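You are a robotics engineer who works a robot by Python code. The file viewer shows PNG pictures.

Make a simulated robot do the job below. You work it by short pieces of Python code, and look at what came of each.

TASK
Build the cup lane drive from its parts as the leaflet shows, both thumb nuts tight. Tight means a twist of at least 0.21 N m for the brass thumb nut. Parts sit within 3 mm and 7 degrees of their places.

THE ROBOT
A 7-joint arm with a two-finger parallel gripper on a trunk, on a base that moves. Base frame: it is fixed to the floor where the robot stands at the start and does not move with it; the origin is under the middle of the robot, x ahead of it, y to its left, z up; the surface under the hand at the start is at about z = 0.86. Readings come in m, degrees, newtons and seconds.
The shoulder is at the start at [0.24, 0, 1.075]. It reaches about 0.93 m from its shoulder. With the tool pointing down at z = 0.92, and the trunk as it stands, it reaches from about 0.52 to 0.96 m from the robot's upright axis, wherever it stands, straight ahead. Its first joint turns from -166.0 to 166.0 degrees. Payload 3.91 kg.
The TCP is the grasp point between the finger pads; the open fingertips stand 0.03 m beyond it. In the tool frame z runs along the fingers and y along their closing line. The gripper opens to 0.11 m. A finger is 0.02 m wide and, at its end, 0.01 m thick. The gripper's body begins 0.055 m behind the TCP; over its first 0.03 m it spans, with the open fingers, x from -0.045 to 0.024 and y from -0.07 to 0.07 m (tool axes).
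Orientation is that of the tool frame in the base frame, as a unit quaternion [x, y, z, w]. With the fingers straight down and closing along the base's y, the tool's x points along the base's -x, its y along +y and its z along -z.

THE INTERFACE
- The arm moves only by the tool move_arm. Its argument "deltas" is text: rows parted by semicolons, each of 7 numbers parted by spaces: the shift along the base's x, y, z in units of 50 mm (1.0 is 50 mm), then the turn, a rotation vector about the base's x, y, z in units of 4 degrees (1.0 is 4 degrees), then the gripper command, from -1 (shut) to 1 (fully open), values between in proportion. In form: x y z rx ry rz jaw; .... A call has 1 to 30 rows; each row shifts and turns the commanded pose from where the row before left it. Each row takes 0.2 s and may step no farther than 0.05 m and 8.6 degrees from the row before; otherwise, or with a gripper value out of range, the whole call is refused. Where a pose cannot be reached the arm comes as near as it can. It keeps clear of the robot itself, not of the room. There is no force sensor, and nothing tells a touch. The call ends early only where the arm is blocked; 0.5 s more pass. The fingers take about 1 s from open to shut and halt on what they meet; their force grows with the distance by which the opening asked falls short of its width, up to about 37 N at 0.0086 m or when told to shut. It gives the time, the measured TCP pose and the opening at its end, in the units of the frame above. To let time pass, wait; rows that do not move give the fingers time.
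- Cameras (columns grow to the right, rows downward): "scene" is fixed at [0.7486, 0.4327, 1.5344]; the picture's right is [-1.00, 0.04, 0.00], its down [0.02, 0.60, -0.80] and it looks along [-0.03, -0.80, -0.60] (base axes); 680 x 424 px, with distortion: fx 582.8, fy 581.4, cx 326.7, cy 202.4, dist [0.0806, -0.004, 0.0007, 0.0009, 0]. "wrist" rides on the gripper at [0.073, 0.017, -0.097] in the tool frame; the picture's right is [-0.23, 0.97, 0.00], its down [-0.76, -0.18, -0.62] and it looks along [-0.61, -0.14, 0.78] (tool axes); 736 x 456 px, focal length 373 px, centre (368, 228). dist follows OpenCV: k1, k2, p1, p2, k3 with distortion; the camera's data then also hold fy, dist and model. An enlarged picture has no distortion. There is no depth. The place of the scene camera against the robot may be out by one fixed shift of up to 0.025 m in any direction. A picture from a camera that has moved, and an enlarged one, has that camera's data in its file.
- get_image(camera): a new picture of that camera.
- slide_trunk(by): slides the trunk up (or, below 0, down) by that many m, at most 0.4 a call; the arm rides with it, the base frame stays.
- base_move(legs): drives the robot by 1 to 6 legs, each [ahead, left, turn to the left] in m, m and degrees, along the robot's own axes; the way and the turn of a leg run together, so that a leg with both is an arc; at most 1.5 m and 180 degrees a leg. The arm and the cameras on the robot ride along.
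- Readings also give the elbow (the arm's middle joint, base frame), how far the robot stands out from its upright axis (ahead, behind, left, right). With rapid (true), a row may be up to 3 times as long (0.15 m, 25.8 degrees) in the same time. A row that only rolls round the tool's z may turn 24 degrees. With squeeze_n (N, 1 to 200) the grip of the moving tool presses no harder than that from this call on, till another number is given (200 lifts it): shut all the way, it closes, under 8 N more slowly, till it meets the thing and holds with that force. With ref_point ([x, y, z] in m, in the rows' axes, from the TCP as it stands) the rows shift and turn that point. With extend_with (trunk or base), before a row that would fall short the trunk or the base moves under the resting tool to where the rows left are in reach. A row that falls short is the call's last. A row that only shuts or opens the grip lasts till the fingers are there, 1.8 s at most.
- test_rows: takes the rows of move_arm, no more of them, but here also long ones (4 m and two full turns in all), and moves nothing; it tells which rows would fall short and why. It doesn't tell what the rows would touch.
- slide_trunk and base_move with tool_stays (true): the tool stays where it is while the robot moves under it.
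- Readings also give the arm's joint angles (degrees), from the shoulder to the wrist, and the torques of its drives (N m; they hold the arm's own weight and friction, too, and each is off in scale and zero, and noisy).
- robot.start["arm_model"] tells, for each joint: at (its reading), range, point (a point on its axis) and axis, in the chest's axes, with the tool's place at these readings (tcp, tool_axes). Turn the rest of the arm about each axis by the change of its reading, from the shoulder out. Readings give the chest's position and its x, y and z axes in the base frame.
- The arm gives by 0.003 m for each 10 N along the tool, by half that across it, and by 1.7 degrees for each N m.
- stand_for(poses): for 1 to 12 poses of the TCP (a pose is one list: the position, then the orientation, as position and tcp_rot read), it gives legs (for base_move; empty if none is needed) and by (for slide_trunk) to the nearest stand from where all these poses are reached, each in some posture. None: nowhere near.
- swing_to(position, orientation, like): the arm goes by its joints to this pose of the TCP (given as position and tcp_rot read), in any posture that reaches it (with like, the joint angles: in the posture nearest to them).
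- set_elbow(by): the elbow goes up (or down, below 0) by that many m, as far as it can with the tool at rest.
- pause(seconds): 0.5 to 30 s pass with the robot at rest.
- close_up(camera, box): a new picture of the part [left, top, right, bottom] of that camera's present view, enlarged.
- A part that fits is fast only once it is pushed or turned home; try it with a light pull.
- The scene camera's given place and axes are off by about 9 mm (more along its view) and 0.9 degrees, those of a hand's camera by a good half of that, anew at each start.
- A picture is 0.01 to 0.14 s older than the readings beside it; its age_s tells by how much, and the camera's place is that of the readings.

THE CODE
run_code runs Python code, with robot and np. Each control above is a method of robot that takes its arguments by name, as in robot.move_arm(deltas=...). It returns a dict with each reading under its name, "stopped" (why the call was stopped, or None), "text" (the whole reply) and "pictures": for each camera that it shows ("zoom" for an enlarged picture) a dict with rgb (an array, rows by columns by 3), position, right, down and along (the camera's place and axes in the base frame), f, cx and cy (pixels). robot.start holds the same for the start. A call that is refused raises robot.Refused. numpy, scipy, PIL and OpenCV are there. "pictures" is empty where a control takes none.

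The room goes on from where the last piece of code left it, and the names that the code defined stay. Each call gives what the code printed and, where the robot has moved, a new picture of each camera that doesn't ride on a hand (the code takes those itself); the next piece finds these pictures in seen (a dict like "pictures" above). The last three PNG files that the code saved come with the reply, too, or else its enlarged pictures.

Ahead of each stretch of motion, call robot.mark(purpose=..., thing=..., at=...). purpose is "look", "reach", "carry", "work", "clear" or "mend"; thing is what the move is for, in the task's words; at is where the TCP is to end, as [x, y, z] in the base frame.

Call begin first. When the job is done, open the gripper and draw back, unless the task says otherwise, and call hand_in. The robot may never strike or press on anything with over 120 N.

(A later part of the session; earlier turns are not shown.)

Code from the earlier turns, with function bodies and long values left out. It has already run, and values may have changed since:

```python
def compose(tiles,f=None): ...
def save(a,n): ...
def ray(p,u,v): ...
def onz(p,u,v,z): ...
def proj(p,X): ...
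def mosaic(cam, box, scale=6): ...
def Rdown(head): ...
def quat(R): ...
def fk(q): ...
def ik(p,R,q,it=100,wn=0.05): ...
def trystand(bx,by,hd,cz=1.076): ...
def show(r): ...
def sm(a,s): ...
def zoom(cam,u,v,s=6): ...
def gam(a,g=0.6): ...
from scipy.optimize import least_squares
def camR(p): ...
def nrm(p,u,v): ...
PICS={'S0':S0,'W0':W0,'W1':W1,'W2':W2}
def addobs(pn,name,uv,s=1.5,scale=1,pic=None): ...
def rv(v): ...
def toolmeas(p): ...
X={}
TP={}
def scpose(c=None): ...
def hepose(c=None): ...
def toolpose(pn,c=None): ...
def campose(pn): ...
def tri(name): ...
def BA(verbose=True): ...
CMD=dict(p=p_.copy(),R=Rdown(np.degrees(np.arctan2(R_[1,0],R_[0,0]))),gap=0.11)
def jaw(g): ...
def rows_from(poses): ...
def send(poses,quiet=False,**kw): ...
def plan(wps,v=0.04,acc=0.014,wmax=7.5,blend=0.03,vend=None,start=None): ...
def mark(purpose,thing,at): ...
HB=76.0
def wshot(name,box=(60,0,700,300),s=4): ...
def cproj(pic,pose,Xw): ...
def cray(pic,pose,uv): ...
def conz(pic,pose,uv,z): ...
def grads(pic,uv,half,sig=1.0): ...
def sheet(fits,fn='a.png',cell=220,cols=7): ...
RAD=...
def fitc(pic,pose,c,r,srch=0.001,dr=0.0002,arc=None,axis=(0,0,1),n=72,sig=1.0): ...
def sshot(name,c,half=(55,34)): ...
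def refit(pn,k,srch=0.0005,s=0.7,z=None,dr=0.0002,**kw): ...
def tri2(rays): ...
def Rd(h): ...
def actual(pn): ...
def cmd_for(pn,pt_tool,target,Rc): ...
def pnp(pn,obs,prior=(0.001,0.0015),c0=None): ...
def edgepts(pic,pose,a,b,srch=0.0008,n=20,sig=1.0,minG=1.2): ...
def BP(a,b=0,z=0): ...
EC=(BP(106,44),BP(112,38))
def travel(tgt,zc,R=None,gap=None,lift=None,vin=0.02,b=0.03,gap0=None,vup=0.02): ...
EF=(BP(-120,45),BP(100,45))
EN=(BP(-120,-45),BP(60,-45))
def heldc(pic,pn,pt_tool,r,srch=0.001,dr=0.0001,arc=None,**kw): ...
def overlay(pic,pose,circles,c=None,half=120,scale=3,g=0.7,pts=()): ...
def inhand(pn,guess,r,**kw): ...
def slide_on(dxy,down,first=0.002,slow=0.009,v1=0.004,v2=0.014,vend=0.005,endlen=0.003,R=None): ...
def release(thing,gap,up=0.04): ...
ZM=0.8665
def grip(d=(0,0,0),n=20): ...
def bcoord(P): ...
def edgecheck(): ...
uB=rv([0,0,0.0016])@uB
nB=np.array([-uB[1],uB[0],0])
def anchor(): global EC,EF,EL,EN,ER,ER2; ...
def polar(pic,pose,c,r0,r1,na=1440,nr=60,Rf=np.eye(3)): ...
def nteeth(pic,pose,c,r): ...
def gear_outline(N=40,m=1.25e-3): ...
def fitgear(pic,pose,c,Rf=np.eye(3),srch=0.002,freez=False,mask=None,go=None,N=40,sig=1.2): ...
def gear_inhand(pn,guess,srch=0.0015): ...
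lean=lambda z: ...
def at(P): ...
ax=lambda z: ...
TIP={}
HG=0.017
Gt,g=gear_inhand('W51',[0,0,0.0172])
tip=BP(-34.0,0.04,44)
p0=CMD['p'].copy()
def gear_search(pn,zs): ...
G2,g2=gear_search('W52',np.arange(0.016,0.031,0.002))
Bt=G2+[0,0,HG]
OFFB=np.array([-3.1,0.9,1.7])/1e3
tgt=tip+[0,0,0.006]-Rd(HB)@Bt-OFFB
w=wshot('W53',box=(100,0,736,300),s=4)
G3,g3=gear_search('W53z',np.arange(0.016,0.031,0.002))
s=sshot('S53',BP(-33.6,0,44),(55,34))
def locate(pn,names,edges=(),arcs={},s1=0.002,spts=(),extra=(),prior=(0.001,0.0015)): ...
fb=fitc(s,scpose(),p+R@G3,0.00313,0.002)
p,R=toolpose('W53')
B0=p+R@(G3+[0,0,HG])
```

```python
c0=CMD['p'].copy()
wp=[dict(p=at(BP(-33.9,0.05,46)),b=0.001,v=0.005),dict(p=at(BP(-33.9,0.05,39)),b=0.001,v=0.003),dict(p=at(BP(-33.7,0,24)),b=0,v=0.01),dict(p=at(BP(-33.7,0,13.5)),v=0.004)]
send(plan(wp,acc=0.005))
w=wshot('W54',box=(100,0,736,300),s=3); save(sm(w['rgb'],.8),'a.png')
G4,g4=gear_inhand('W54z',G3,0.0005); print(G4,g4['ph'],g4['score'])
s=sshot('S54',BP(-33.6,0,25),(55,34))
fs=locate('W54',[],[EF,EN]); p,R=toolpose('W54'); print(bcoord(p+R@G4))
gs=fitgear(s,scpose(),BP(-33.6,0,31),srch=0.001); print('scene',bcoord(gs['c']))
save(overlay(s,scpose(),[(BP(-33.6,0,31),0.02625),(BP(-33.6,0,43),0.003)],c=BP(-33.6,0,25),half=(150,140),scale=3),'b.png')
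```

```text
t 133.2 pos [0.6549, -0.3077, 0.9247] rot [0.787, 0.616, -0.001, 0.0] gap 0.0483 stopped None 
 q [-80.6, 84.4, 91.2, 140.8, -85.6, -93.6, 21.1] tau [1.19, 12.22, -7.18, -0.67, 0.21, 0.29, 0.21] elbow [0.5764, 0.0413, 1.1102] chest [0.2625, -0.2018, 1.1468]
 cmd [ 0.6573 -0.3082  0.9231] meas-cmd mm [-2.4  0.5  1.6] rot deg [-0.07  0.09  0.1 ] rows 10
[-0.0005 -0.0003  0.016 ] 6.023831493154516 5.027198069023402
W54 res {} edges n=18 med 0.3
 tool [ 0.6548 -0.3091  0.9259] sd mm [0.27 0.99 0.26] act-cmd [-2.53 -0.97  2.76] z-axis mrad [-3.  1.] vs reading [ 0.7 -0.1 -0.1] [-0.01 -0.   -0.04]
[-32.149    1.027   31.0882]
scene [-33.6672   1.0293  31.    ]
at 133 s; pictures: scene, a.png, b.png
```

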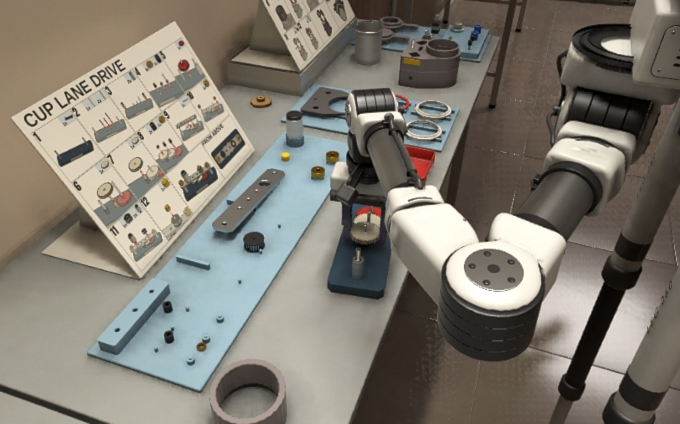

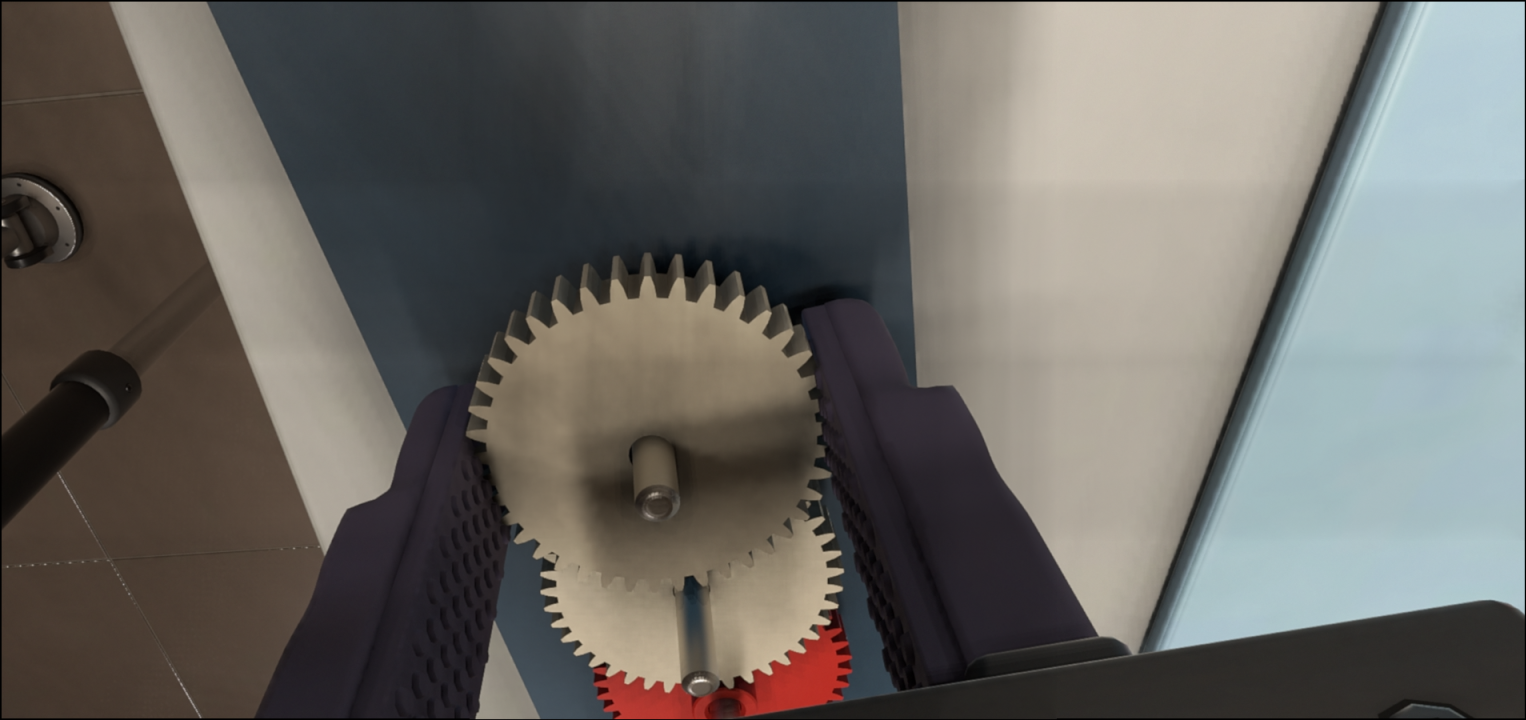

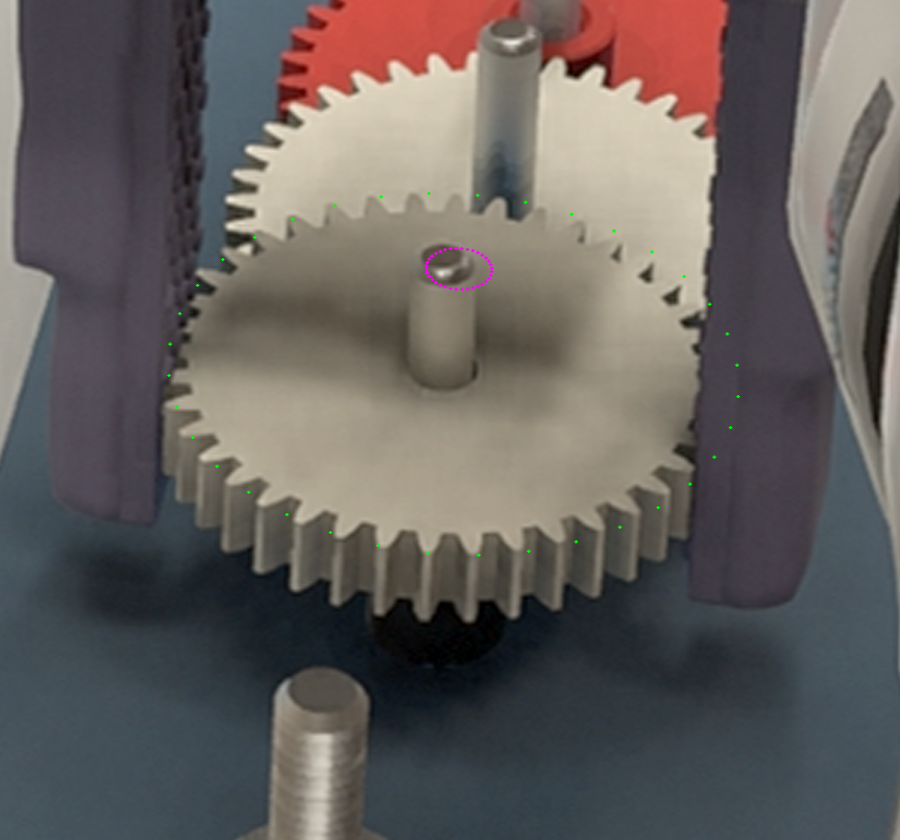

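```python
pp=CMD['p']-nB*0.001+[0,0,0.0003]
send([(pp,CMD['R'],0.0)]*2,quiet=True)
release('white gear',0.062,0.05)
send(plan([dict(p=CMD['p']+[0,0,0.052])],v=0.03))
w=wshot('W55',box=(160,0,736,320),s=4); save(sm(gam(w['rgb'],.8),.7),'a.png')
s=sshot('S55',BP(-10,0,40),(55,45)); save(sm(s['rgb'],1.5),'b.png')
def tips(pn,sn=None,keys=('t1','t2','t3')):
    out=[]
    for k in keys:
        f=fitc(PICS[pn],campose(pn),X[k],0.003,0.003); TIP[k]=f['c']; out.append((k,f)); msg=''
        if sn: f2=fitc(PICS[sn],scpose(),f['c'],0.003,0.001,0); msg=bcoord(f2['c']).round(2); out.append(('S'+k,f2))
        print(k,bcoord(f['c']).round(2),round(f['r']*1e3,2),msg)
    return out
gs=fitgear(s,scpose(),BP(-33.6,0,31),srch=0.001); print('scene gear',bcoord(gs['c']))
gw=fitgear(w,campose('W55'),BP(-33.6,0,31),srch=0.002)
fs=locate('W55',[],[EF,EN],extra=[(gs['c'],nrm(w,*gw['uv']),2/w['f'])])
sheet(tips('W55','S55'),'c.png')
```

```text
t 135.8 pos [0.6528, -0.3081, 0.9773] rot [0.787, 0.616, -0.001, 0.0] gap 0.0621 stopped None 
 q [-80.0, 87.4, 82.7, 140.9, -94.1, -96.6, 20.3] tau [0.79, 12.79, -7.01, -1.0, 0.23, 0.24, 0.12] elbow [0.5823, 0.0416, 1.1369] chest [0.2628, -0.2039, 1.1496]
 cmd [ 0.6563 -0.3079  0.9754] meas-cmd mm [-3.5 -0.2  1.9] rot deg [-0.07  0.09  0.1 ] rows 4
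scene gear [-33.5716   0.3909  31.    ]
W55 res {'x0': (0.6, -0.1)} edges n=31 med 0.5
 tool [ 0.6539 -0.3078  0.9774] sd mm [0.18 0.26 0.28] act-cmd [-2.39  0.15  1.97] z-axis mrad [-1.8  0.5] vs reading [-0.  -0.   0.3] [-0.01  0.02 -0.06]
t1 [-33.64   0.61  43.  ] 2.95 [-33.58   0.71  43.  ]
t2 [ 1.52  0.53 43.  ] 2.91 [ 1.58  0.68 43.  ]
t3 [31.89  1.29 69.  ] 2.99 [31.8   1.32 69.  ]
at 136 s; pictures: scene, a.png, b.png, c.png
```

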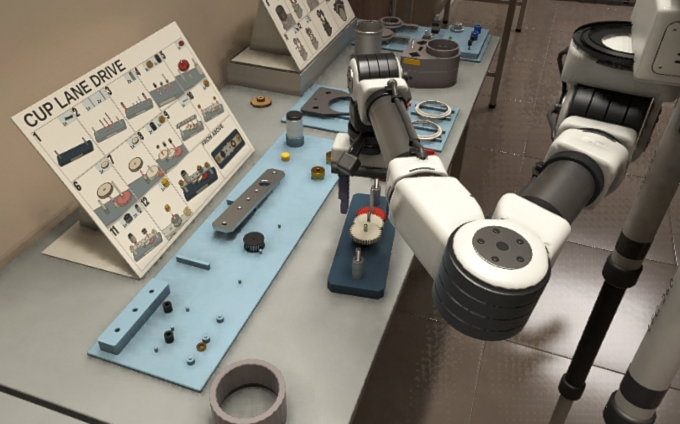

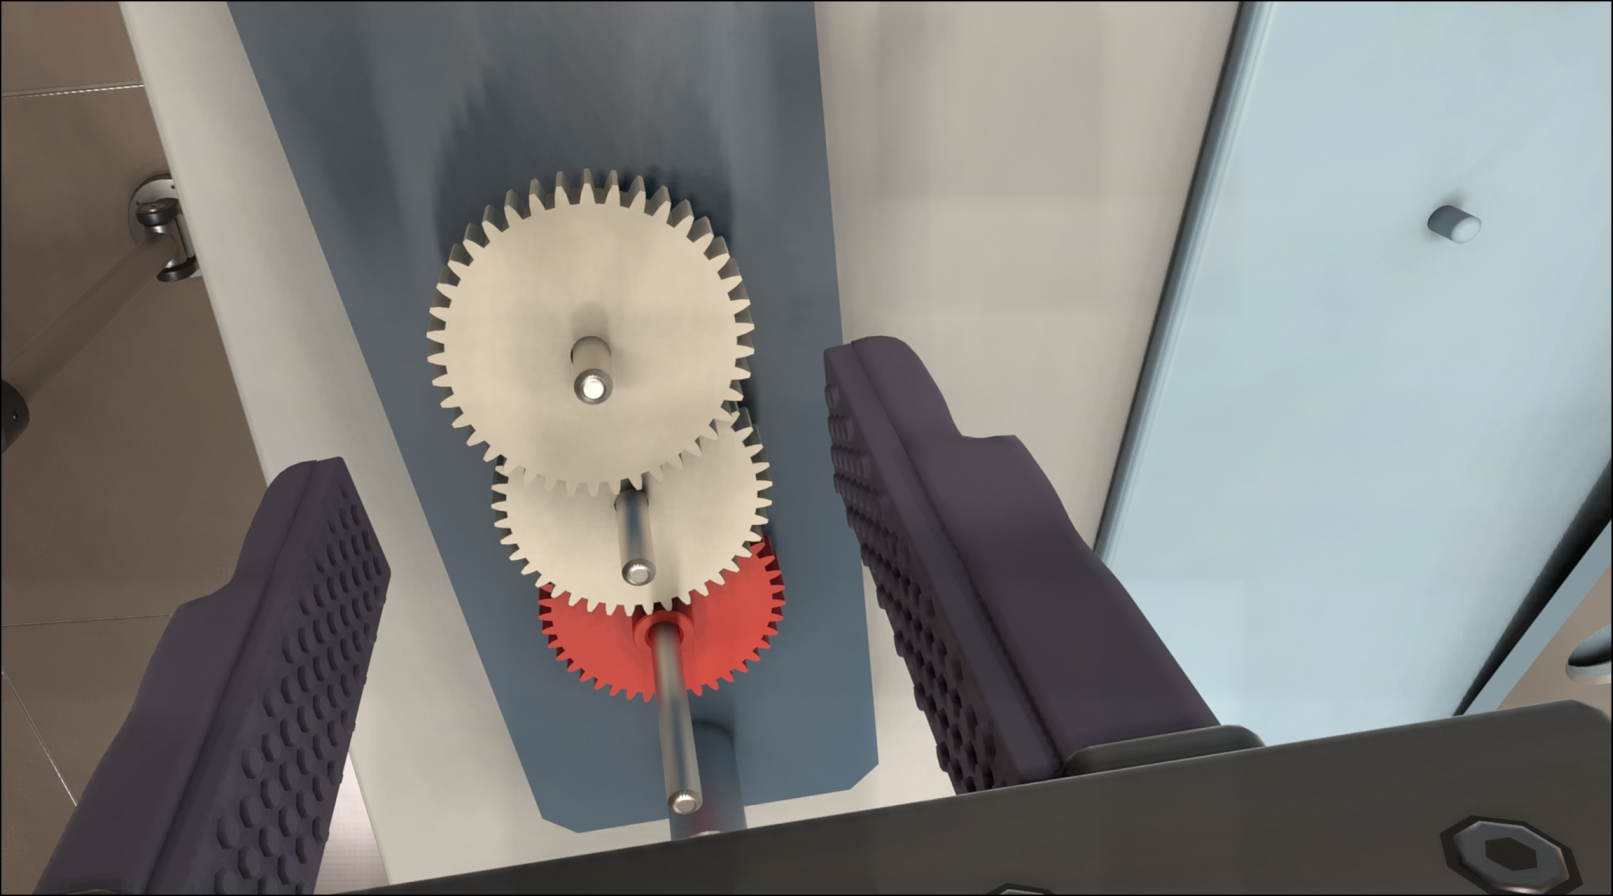

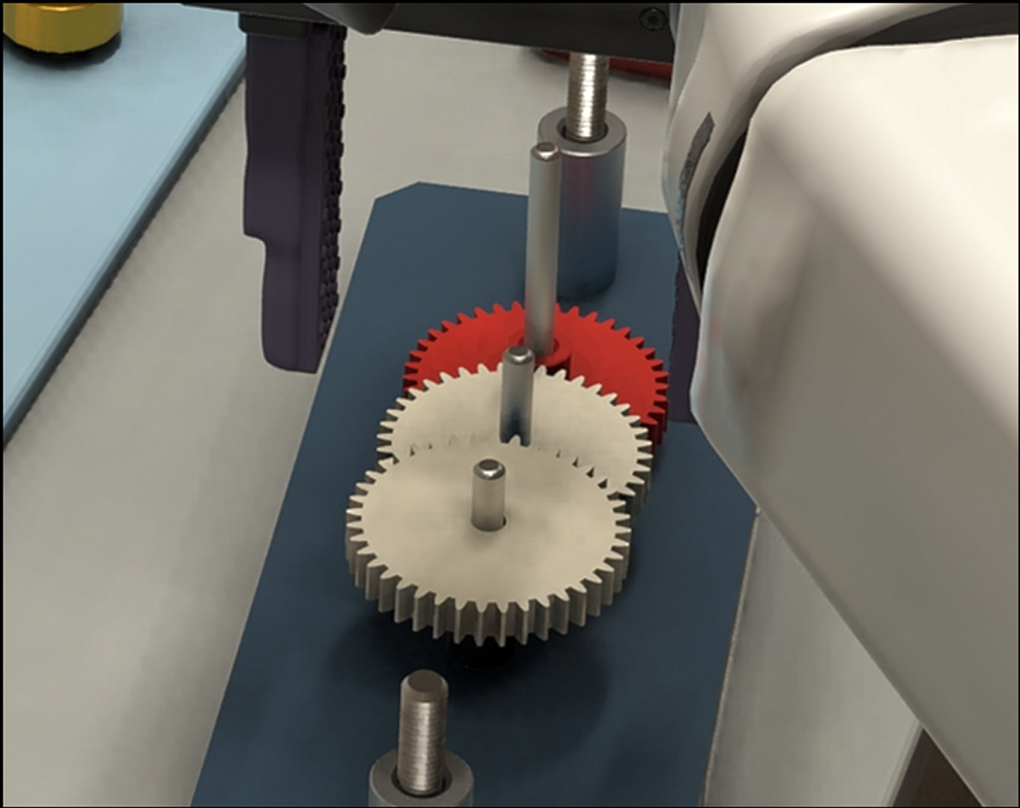

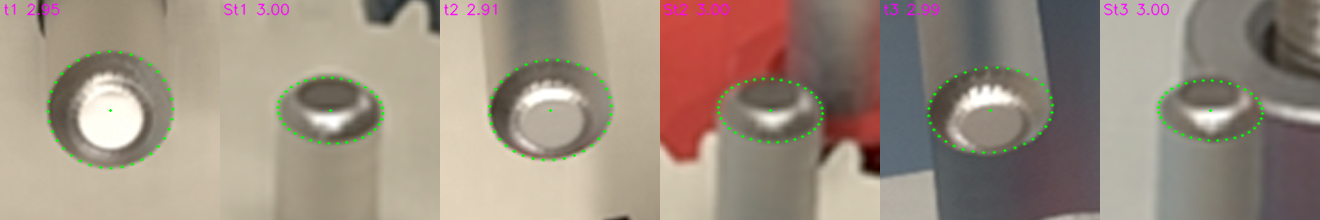

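```python
print(X['br2'],X['peg2'],X['peg3'])
tgt=np.r_[X['br2'][:2],ZM+0.0025+0.03]-uB*0.002-np.array([-2.9,0.3,1.3])/1e3
mark('reach','brass spacer',tgt)
send(plan([dict(p=np.r_[tgt[:2],0.975],gap=0.024,b=0.045),dict(p=tgt,v=0.018)]))
w=wshot('W56',box=(100,0,700,280),s=4); save(sm(w['rgb'],.68),'a.png')
```

```text
[ 0.9005 -0.1081  0.8717] [ 0.8955 -0.1213  0.8762] [ 0.9108 -0.0846  0.8758]
t 139.2 pos [0.9003, -0.1074, 0.8972] rot [0.789, 0.614, -0.001, 0.0] gap 0.024 stopped None 
 q [-81.1, 83.3, 88.9, 88.9, -83.4, -91.1, 73.7] tau [0.91, 19.05, -9.11, 0.68, 0.19, 0.36, 0.08] elbow [0.5708, 0.0416, 1.0993] chest [0.2623, -0.202, 1.1426]
 cmd [ 0.9039 -0.1065  0.8977] meas-cmd mm [-3.6 -0.9 -0.5] rot deg [-0.07  0.09 -0.22] rows 15
at 139 s; pictures: scene, a.png
```

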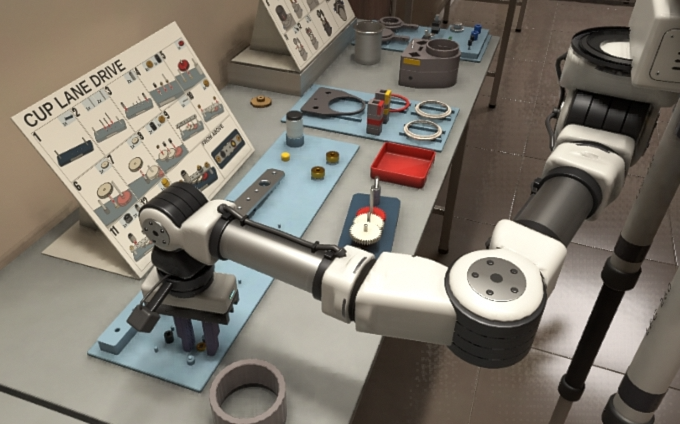

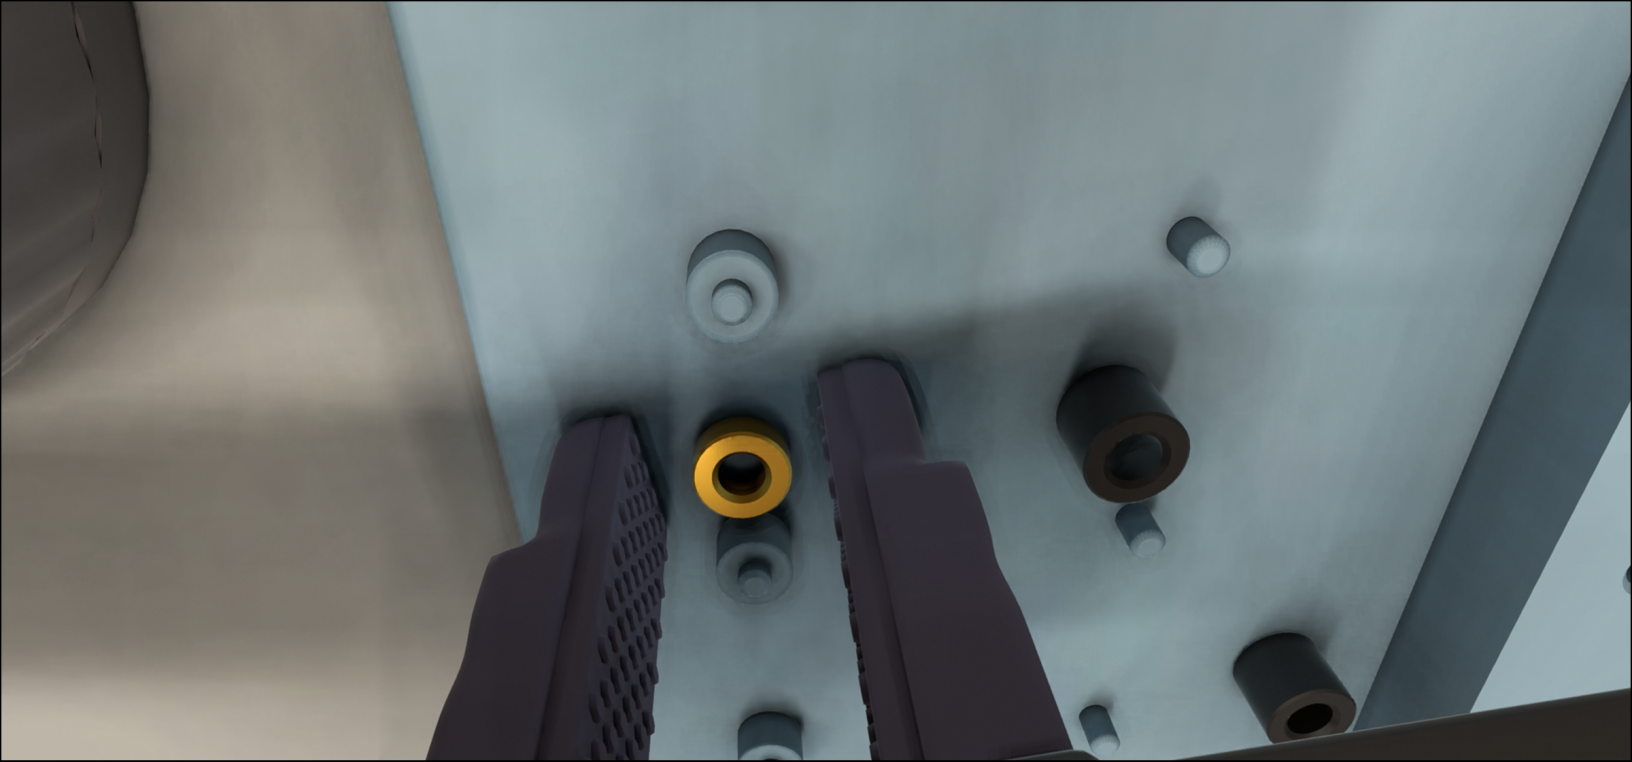

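```python
RAD.update(br2=4.08,bk2=4.08,bk1=6.3)
ex=[(X[k],nrm(w,uv[0]/.68,uv[1]/.68),3/w['f']) for k,uv in dict(peg3=(731,303),peg2=(755,581),sp2=(1146,541),sp1=(1102,740)).items()]
fs=locate('W56',['br2','bk2'],extra=ex); p,R=toolpose('W56'); q=R.T@(X['br2']-p); print(q)
dz=(X['br2'][2]-0.0040+0.03)-p[2]; print(dz); assert -0.004<dz<0.001 and abs(q[1])<0.002
grip(R@np.r_[0,q[1]+0.0003,0]+[0,0,dz],15)
w=wshot('W57',box=(300,0,700,280),s=3); 
fs=locate('W57',['bk2','br2']); p,R=toolpose('W57'); qz=(R.T@(X['br2']-p))[2]
Tt,f=inhand('W57z',[q[0],0,qz],0.00408,srch=0.0015); print(Tt); Bt=Tt+[0,0,0.005]
assert Tt[2]<0.028
OFFB=np.array([-2.8,0.6,2.0])/1e3
tip=BP(-33.6,0.65,44)
tgt=tip+[0,0,0.005]-Rd(HB)@Bt-OFFB
mark('carry','brass spacer',tgt-[0,0,0.018])
def carry(tgt,zc,R,lift=0.02,b=0.03,vin=0.018):
    p0=CMD['p']
    return plan([dict(p=p0+[0,0,0.002],v=0.003,b=0),dict(p=p0+[0,0,lift],b=0,v=0.02),dict(p=np.r_[p0[:2],zc],b=min(b,zc-p0[2]-lift)),dict(p=np.r_[tgt[:2],zc],R=R,b=min(b,max(zc-tgt[2]-0.006,0.001))),dict(p=tgt,v=vin)])
send(carry(tgt,0.99,Rd(HB)))
w=wshot('W58',box=(100,0,736,300),s=4); save(sm(w['rgb'],.65),'a.png')
s=sshot('S58',BP(-33.6,0,44),(55,34)); save(sm(s['rgb'],1.5),'b.png')
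T2,f=inhand('W58z',Tt,0.00408,srch=0.001); print(T2,f['r'])
```

```text
W56 res {'br2': (0.8, -0.3), 'bk2': (-0.7, -0.4), 'x0': (-0.6, 0.5), 'x1': (-1.0, 0.1), 'x2': (0.5, 1.1), 'x3': (1.8, 2.6)} edges n=0 med 0.0
 tool [ 0.9009 -0.1064  0.8987] sd mm [0.08 0.2  0.3 ] act-cmd [-2.96  0.06  0.98] z-axis mrad [-4.2 -0.7] vs reading [-1.1 -0.6 -0.2] [-0.03 -0.    0.02]
[-0.0017  0.0001  0.027 ]
-0.001011568471890989
t 141.4 pos [0.9001, -0.1076, 0.8971] rot [0.789, 0.615, 0.0, 0.001] gap 0.0125 stopped None 
 q [-81.2, 83.2, 88.9, 89.1, -83.2, -91.0, 73.6] tau [0.66, 17.91, -8.15, 0.71, 0.18, 0.31, 0.16] elbow [0.5708, 0.0416, 1.0993] chest [0.2621, -0.202, 1.1426]
 cmd [ 0.9043 -0.1066  0.8967] meas-cmd mm [-4.2 -1.   0.4] rot deg [-0.09 -0.07 -0.13] rows 3
W57 res {'bk2': (-0.2, 0.2), 'br2': (0.3, -0.3)} edges n=0 med 0.0
 tool [ 0.9009 -0.1071  0.8978] sd mm [0.09 0.24 0.37] act-cmd [-3.41 -0.55  1.09] z-axis mrad [ 0.  -1.1] vs reading [ 0.8 -0.1 -1.6] [ 0.   -0.01 -0.01]
[-0.0011 -0.0002  0.0261]
t 145.0 pos [0.6542, -0.3074, 0.9586] rot [0.789, 0.615, 0.0, 0.001] gap 0.0125 stopped None 
 q [-80.4, 87.0, 85.9, 141.1, -91.3, -94.9, 20.7] tau [0.76, 12.52, -7.57, -0.97, 0.11, 0.19, 0.23] elbow [0.5757, 0.046, 1.1318] chest [0.2624, -0.2029, 1.1488]
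 cmd [ 0.6575 -0.3076  0.957 ] meas-cmd mm [-3.3  0.2  1.6] rot deg [-0.09 -0.07 -0.13] rows 16
[-0.0011 -0.0002  0.0261] 0.00404136948861913
at 145 s; pictures: scene, a.png, b.png
```

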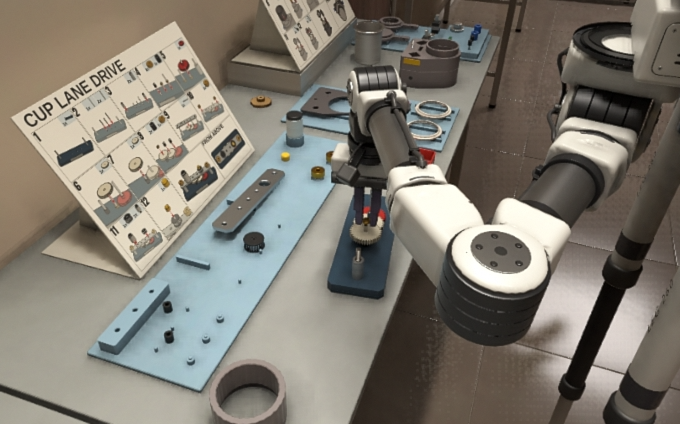

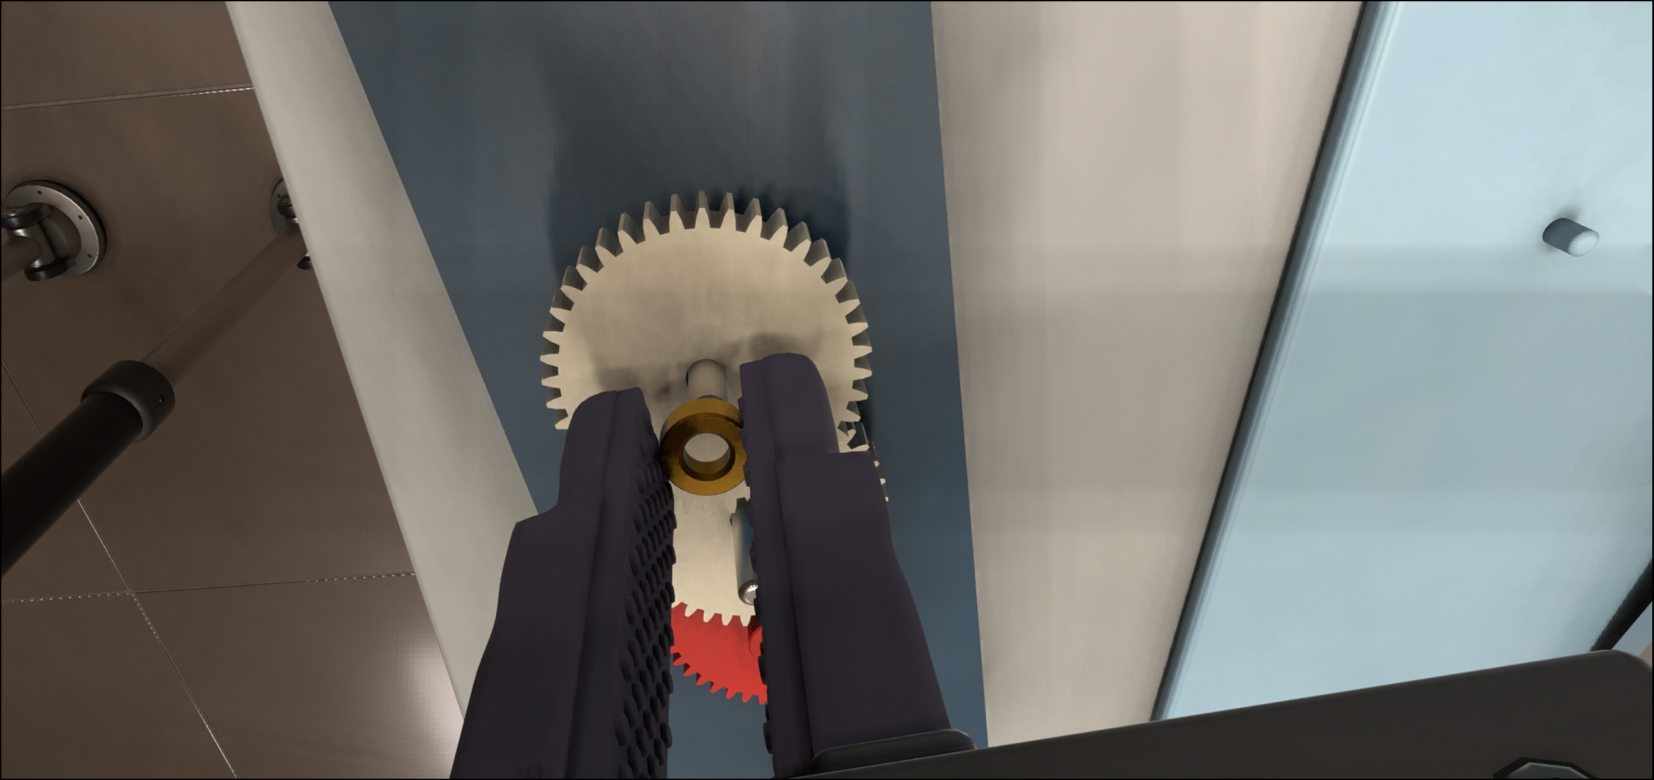

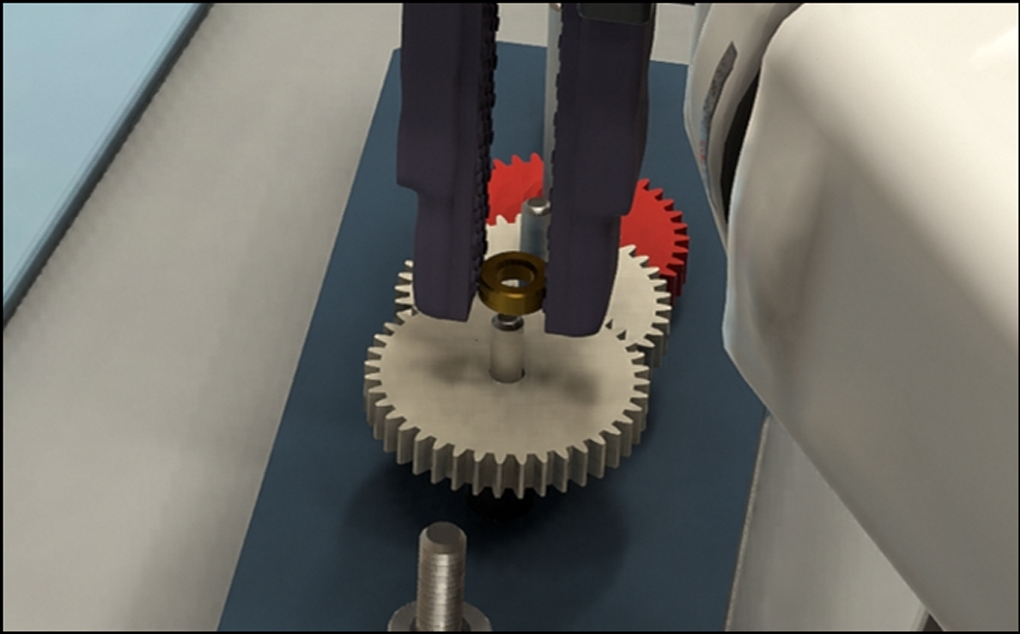

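```python
GC1=gs['c'].copy()
def gearobs(pn,c,tool_mask=True):
    p,R=toolpose(pn); pic=PICS[pn]
    def mask(W): return (W-c)@uB<0.002
    g=fitgear(pic,campose(pn),c,srch=0.002,mask=mask if tool_mask else None); return (c,nrm(pic,*g['uv']),1.5/pic['f'])
fs=locate('W58',[],[EF,EN],extra=[gearobs('W58',GC1)]); p,R=toolpose('W58')
B0=p+R@(T2+[0,0,0.005]); d=tip-B0; print(bcoord(B0),d*1e3)
fb=fitc(s,scpose(),p+R@T2,0.0064,0.001); print('scene diff',(fb['c']-(p+R@T2))*1e3, 'tip in scene',bcoord(fitc(s,scpose(),tip-[0,0,.001],0.003,0.0008,0,arc=(-100,100))['c']))
assert np.abs(d[:2]).max()<0.0015
c0=CMD['p'].copy()
wp=[dict(p=at(BP(-33.6,0.65,46.5)),b=0.001,v=0.004),dict(p=at(BP(-33.6,0.6,40)),b=0.001,v=0.004),dict(p=at(BP(-33.6,0.1,31.0)),v=0.004)]
send(plan(wp,acc=0.005))
s=sshot('S59',BP(-33.6,0,36),(55,34))
save(overlay(s,scpose(),[(BP(-33.6,0,36),0.0065),(BP(-33.6,0,31),0.0065)],c=BP(-33.6,0,35),half=(120,100),scale=4),'b.png')
```

```text
W58 res {'x0': (0.8, -0.2)} edges n=24 med 0.2
 tool [ 0.654  -0.3074  0.9598] sd mm [0.15 0.22 0.27] act-cmd [-3.51  0.25  2.8 ] z-axis mrad [-0.7  0.5] vs reading [-0.3  0.  -0.4] [-0.    0.03 -0.02]
[-33.1065   0.0042  49.8047] [ 0.7457  0.3233 -5.8047]
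scene diff [0.0747 0.6725 0.    ] tip in scene [-33.4317   0.8004  43.    ]
t 146.7 pos [0.6531, -0.306, 0.9392] rot [0.789, 0.615, -0.001, 0.0] gap 0.0125 stopped None 
 q [-80.7, 85.6, 89.1, 141.0, -88.2, -94.0, 21.3] tau [0.8, 12.54, -5.84, -0.71, 0.47, 0.25, 0.09] elbow [0.5754, 0.0445, 1.1198] chest [0.262, -0.2028, 1.1489]
 cmd [ 0.6577 -0.3072  0.9382] meas-cmd mm [-4.6  1.2  1. ] rot deg [-0.07  0.09 -0.13] rows 6
at 147 s; pictures: scene, b.png
```

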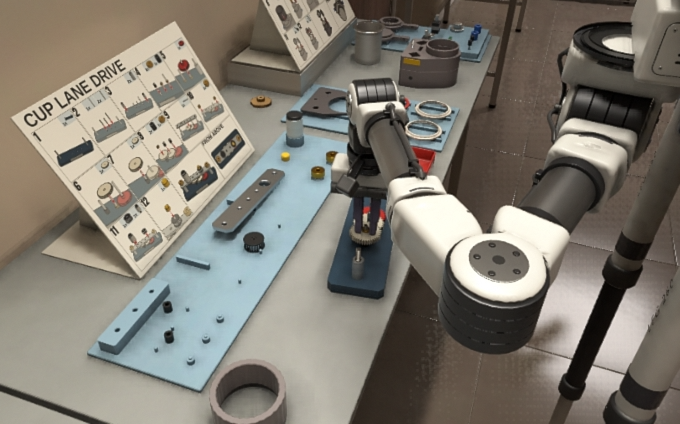

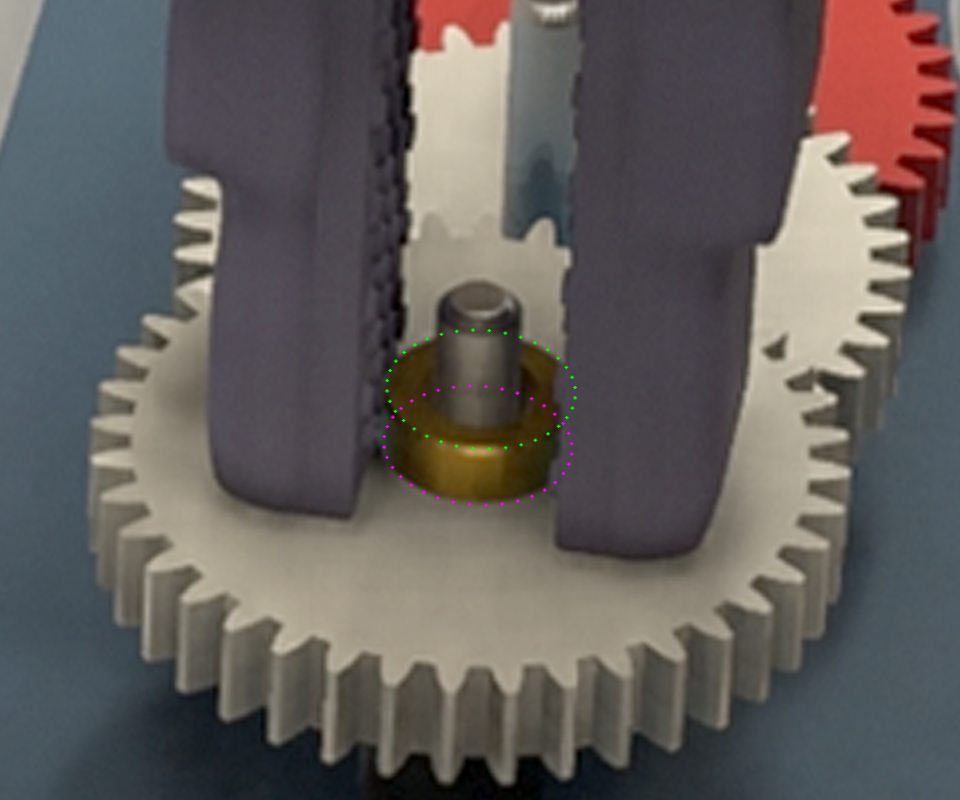

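```python
mark('clear','brass spacer',CMD['p']+[0,0,0.03])
send([(CMD['p']+[0,0,0.0006],CMD['R'],0.026)]+[(CMD['p']+[0,0,0.0006],CMD['R'],0.026)],quiet=True)
tgt=np.r_[X['bk2'][:2],ZM+0.0085+0.03]+uB*0.003-np.array([-3.0,0.1,1.0])/1e3
mark('reach','black spacer',tgt)
send(travel(tgt,0.982,R=Rd(HB),gap=0.026,lift=0.017,vup=0.02,vin=0.018))
w=wshot('W60',box=(100,0,700,280),s=4); save(sm(w['rgb'],.68),'a.png')
```

```text
t 151.5 pos [0.946, -0.1263, 0.9047] rot [0.789, 0.615, -0.001, 0.0] gap 0.0268 stopped None 
 q [-72.7, 83.2, 87.6, 78.0, -83.0, -91.0, 76.3] tau [0.18, 21.08, -9.19, 0.6, 0.17, 0.29, 0.16] elbow [0.6108, 0.0097, 1.1084] chest [0.2629, -0.2029, 1.1494]
 cmd [ 0.9495 -0.1268  0.904 ] meas-cmd mm [-3.5  0.5  0.7] rot deg [-0.07  0.09 -0.13] rows 17
at 152 s; pictures: scene, a.png
```

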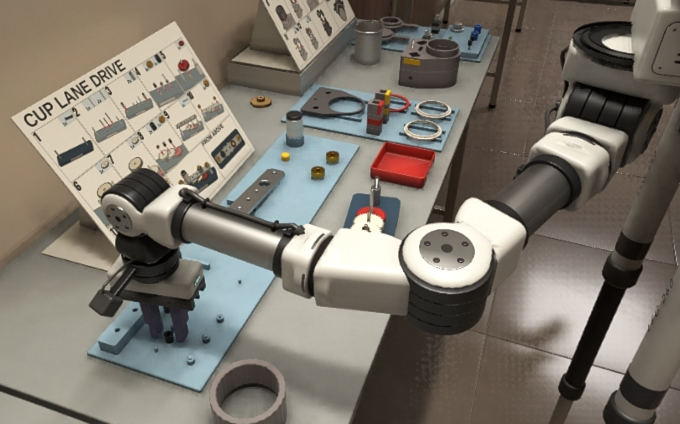

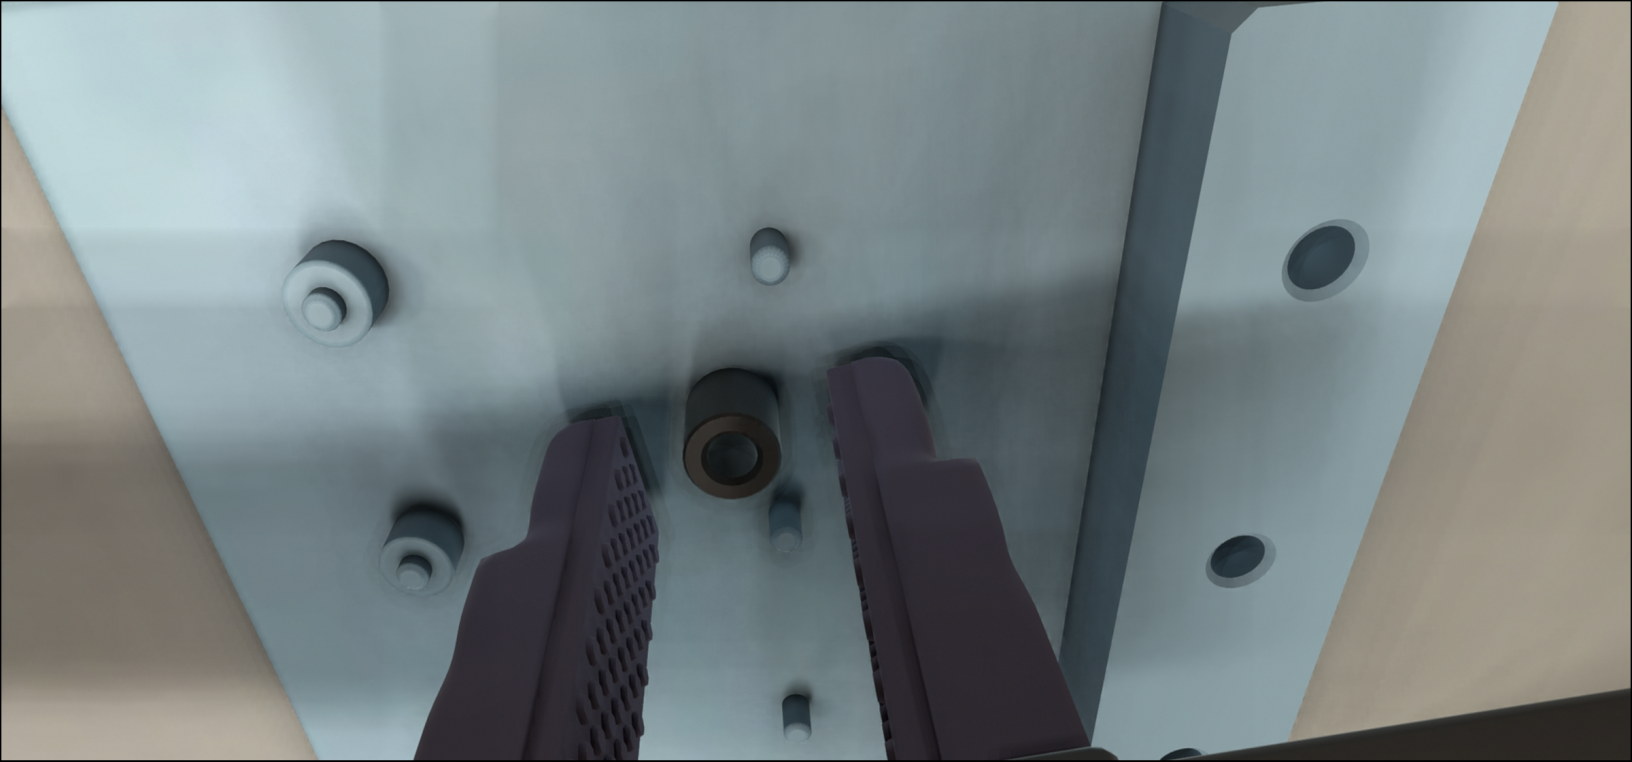

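```python
ex=[(X[k],nrm(w,uv[0]/.68,uv[1]/.68),3/w['f']) for k,uv in dict(peg3=(321,311),peg2=(412,575),sp2=(786,539)).items()]
fs=locate('W60',['bk2','rkA','rkB'],extra=ex); p,R=toolpose('W60'); q=R.T@(X['bk2']-p); print(q)
assert abs(q[1])<0.002 and 0.021<q[2]<0.0265
grip(R@np.r_[0,q[1]+0.0003,0],15)
Tt,f=inhand('W61z',[q[0],0,q[2]],0.00408,srch=0.0015); print(Tt,f['r']); Bt=Tt+[0,0,0.014]
OFFB=np.array([-3.2,0.6,2.0])/1e3
tip=BP(1.55,0.6,44)
tgt=tip+[0,0,0.005]-Rd(HB)@Bt-OFFB
mark('carry','black spacer',tgt-[0,0,0.027])
send(carry(tgt,0.996,Rd(HB)))
w=wshot('W62',box=(100,0,736,300),s=4); save(sm(w['rgb'],.65),'a.png')
s=sshot('S62',BP(-10,0,44),(55,34))
T2,f=inhand('W62z',Tt,0.00408,srch=0.001); print(T2,f['r'])
gs=fitgear(s,scpose(),GC1,srch=0.001,mask=lambda W:(W-GC1)@nB>-0.012); GC1=gs['c']; print(bcoord(GC1))
g=fitgear(w,campose('W62'),GC1,srch=0.002)
fs=locate('W62',[],[EF,EN,EC],extra=[(GC1,nrm(w,*g['uv']),1.5/w['f'])]); p,R=toolpose('W62')
B0=p+R@(T2+[0,0,0.014]); d=tip-B0; print(bcoord(B0),d*1e3)
save(np.hstack([overlay(s,scpose(),[(p+R@T2,0.0064),(tip-[0,0,0.001],0.003)],c=tip,half=(90,100),scale=4),overlay(PICS['W62z'],campose('W62'),[(p+R@T2,0.00408),(tip-[0,0,0.001],0.003),(BP(1.1,0.4,33),0.003)],half=(200,200),scale=2)]),'b.png')
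```

```text
W60 res {'bk2': (-0.6, -0.5), 'rkA': (0.3, 0.6), 'rkB': (0.0, 0.2), 'x0': (0.8, 0.2), 'x1': (-0.2, -0.3), 'x2': (-0.0, -0.8)} edges n=0 med 0.0
 tool [ 0.9468 -0.1266  0.905 ] sd mm [0.08 0.11 0.15] act-cmd [-2.61  0.12  1.03] z-axis mrad [-2.7  1. ] vs reading [-1.  -0.8  0.4] [-0.   -0.05 -0.11]
[ 0.0029 -0.0003  0.0245]
t 152.9 pos [0.9454, -0.127, 0.9053] rot [0.789, 0.615, -0.001, 0.0] gap 0.0123 stopped None 
 q [-72.7, 83.2, 87.5, 78.0, -83.0, -91.1, 76.3] tau [1.08, 20.73, -8.97, 0.88, 0.1, 0.23, 0.14] elbow [0.6108, 0.0097, 1.1084] chest [0.2629, -0.2029, 1.1494]
 cmd [ 0.9495 -0.1268  0.904 ] meas-cmd mm [-4.1 -0.2  1.3] rot deg [-0.07  0.09 -0.13] rows 1
[ 0.0029 -0.0002  0.0245] 0.004048050426806365
t 156.7 pos [0.6446, -0.3453, 0.9659] rot [0.789, 0.615, -0.001, 0.0] gap 0.0123 stopped None 
 q [-73.0, 86.6, 86.6, 140.6, -90.6, -94.7, 13.9] tau [0.58, 12.51, -7.63, -0.42, 0.07, 0.26, 0.12] elbow [0.6108, 0.0097, 1.138] chest [0.2622, -0.2019, 1.1586]
 cmd [ 0.6484 -0.3456  0.9644] meas-cmd mm [-3.8  0.3  1.5] rot deg [-0.07  0.09 -0.13] rows 17
[ 0.0029 -0.0002  0.0245] 0.004049890330416224
[-33.6698   0.4079  31.    ]
W62 res {'x0': (0.6, -0.4)} edges n=40 med 0.1
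 tool [ 0.6458 -0.3451  0.9661] sd mm [0.14 0.16 0.23] act-cmd [-2.65  0.5   1.73] z-axis mrad [-1.9 -1.1] vs reading [0.7 1.1 1.4] [-0.01  0.02 -0.  ]
[ 1.6078  1.1017 48.7246] [-0.473   0.177  -4.7246]
at 157 s; pictures: scene, a.png, b.png
```

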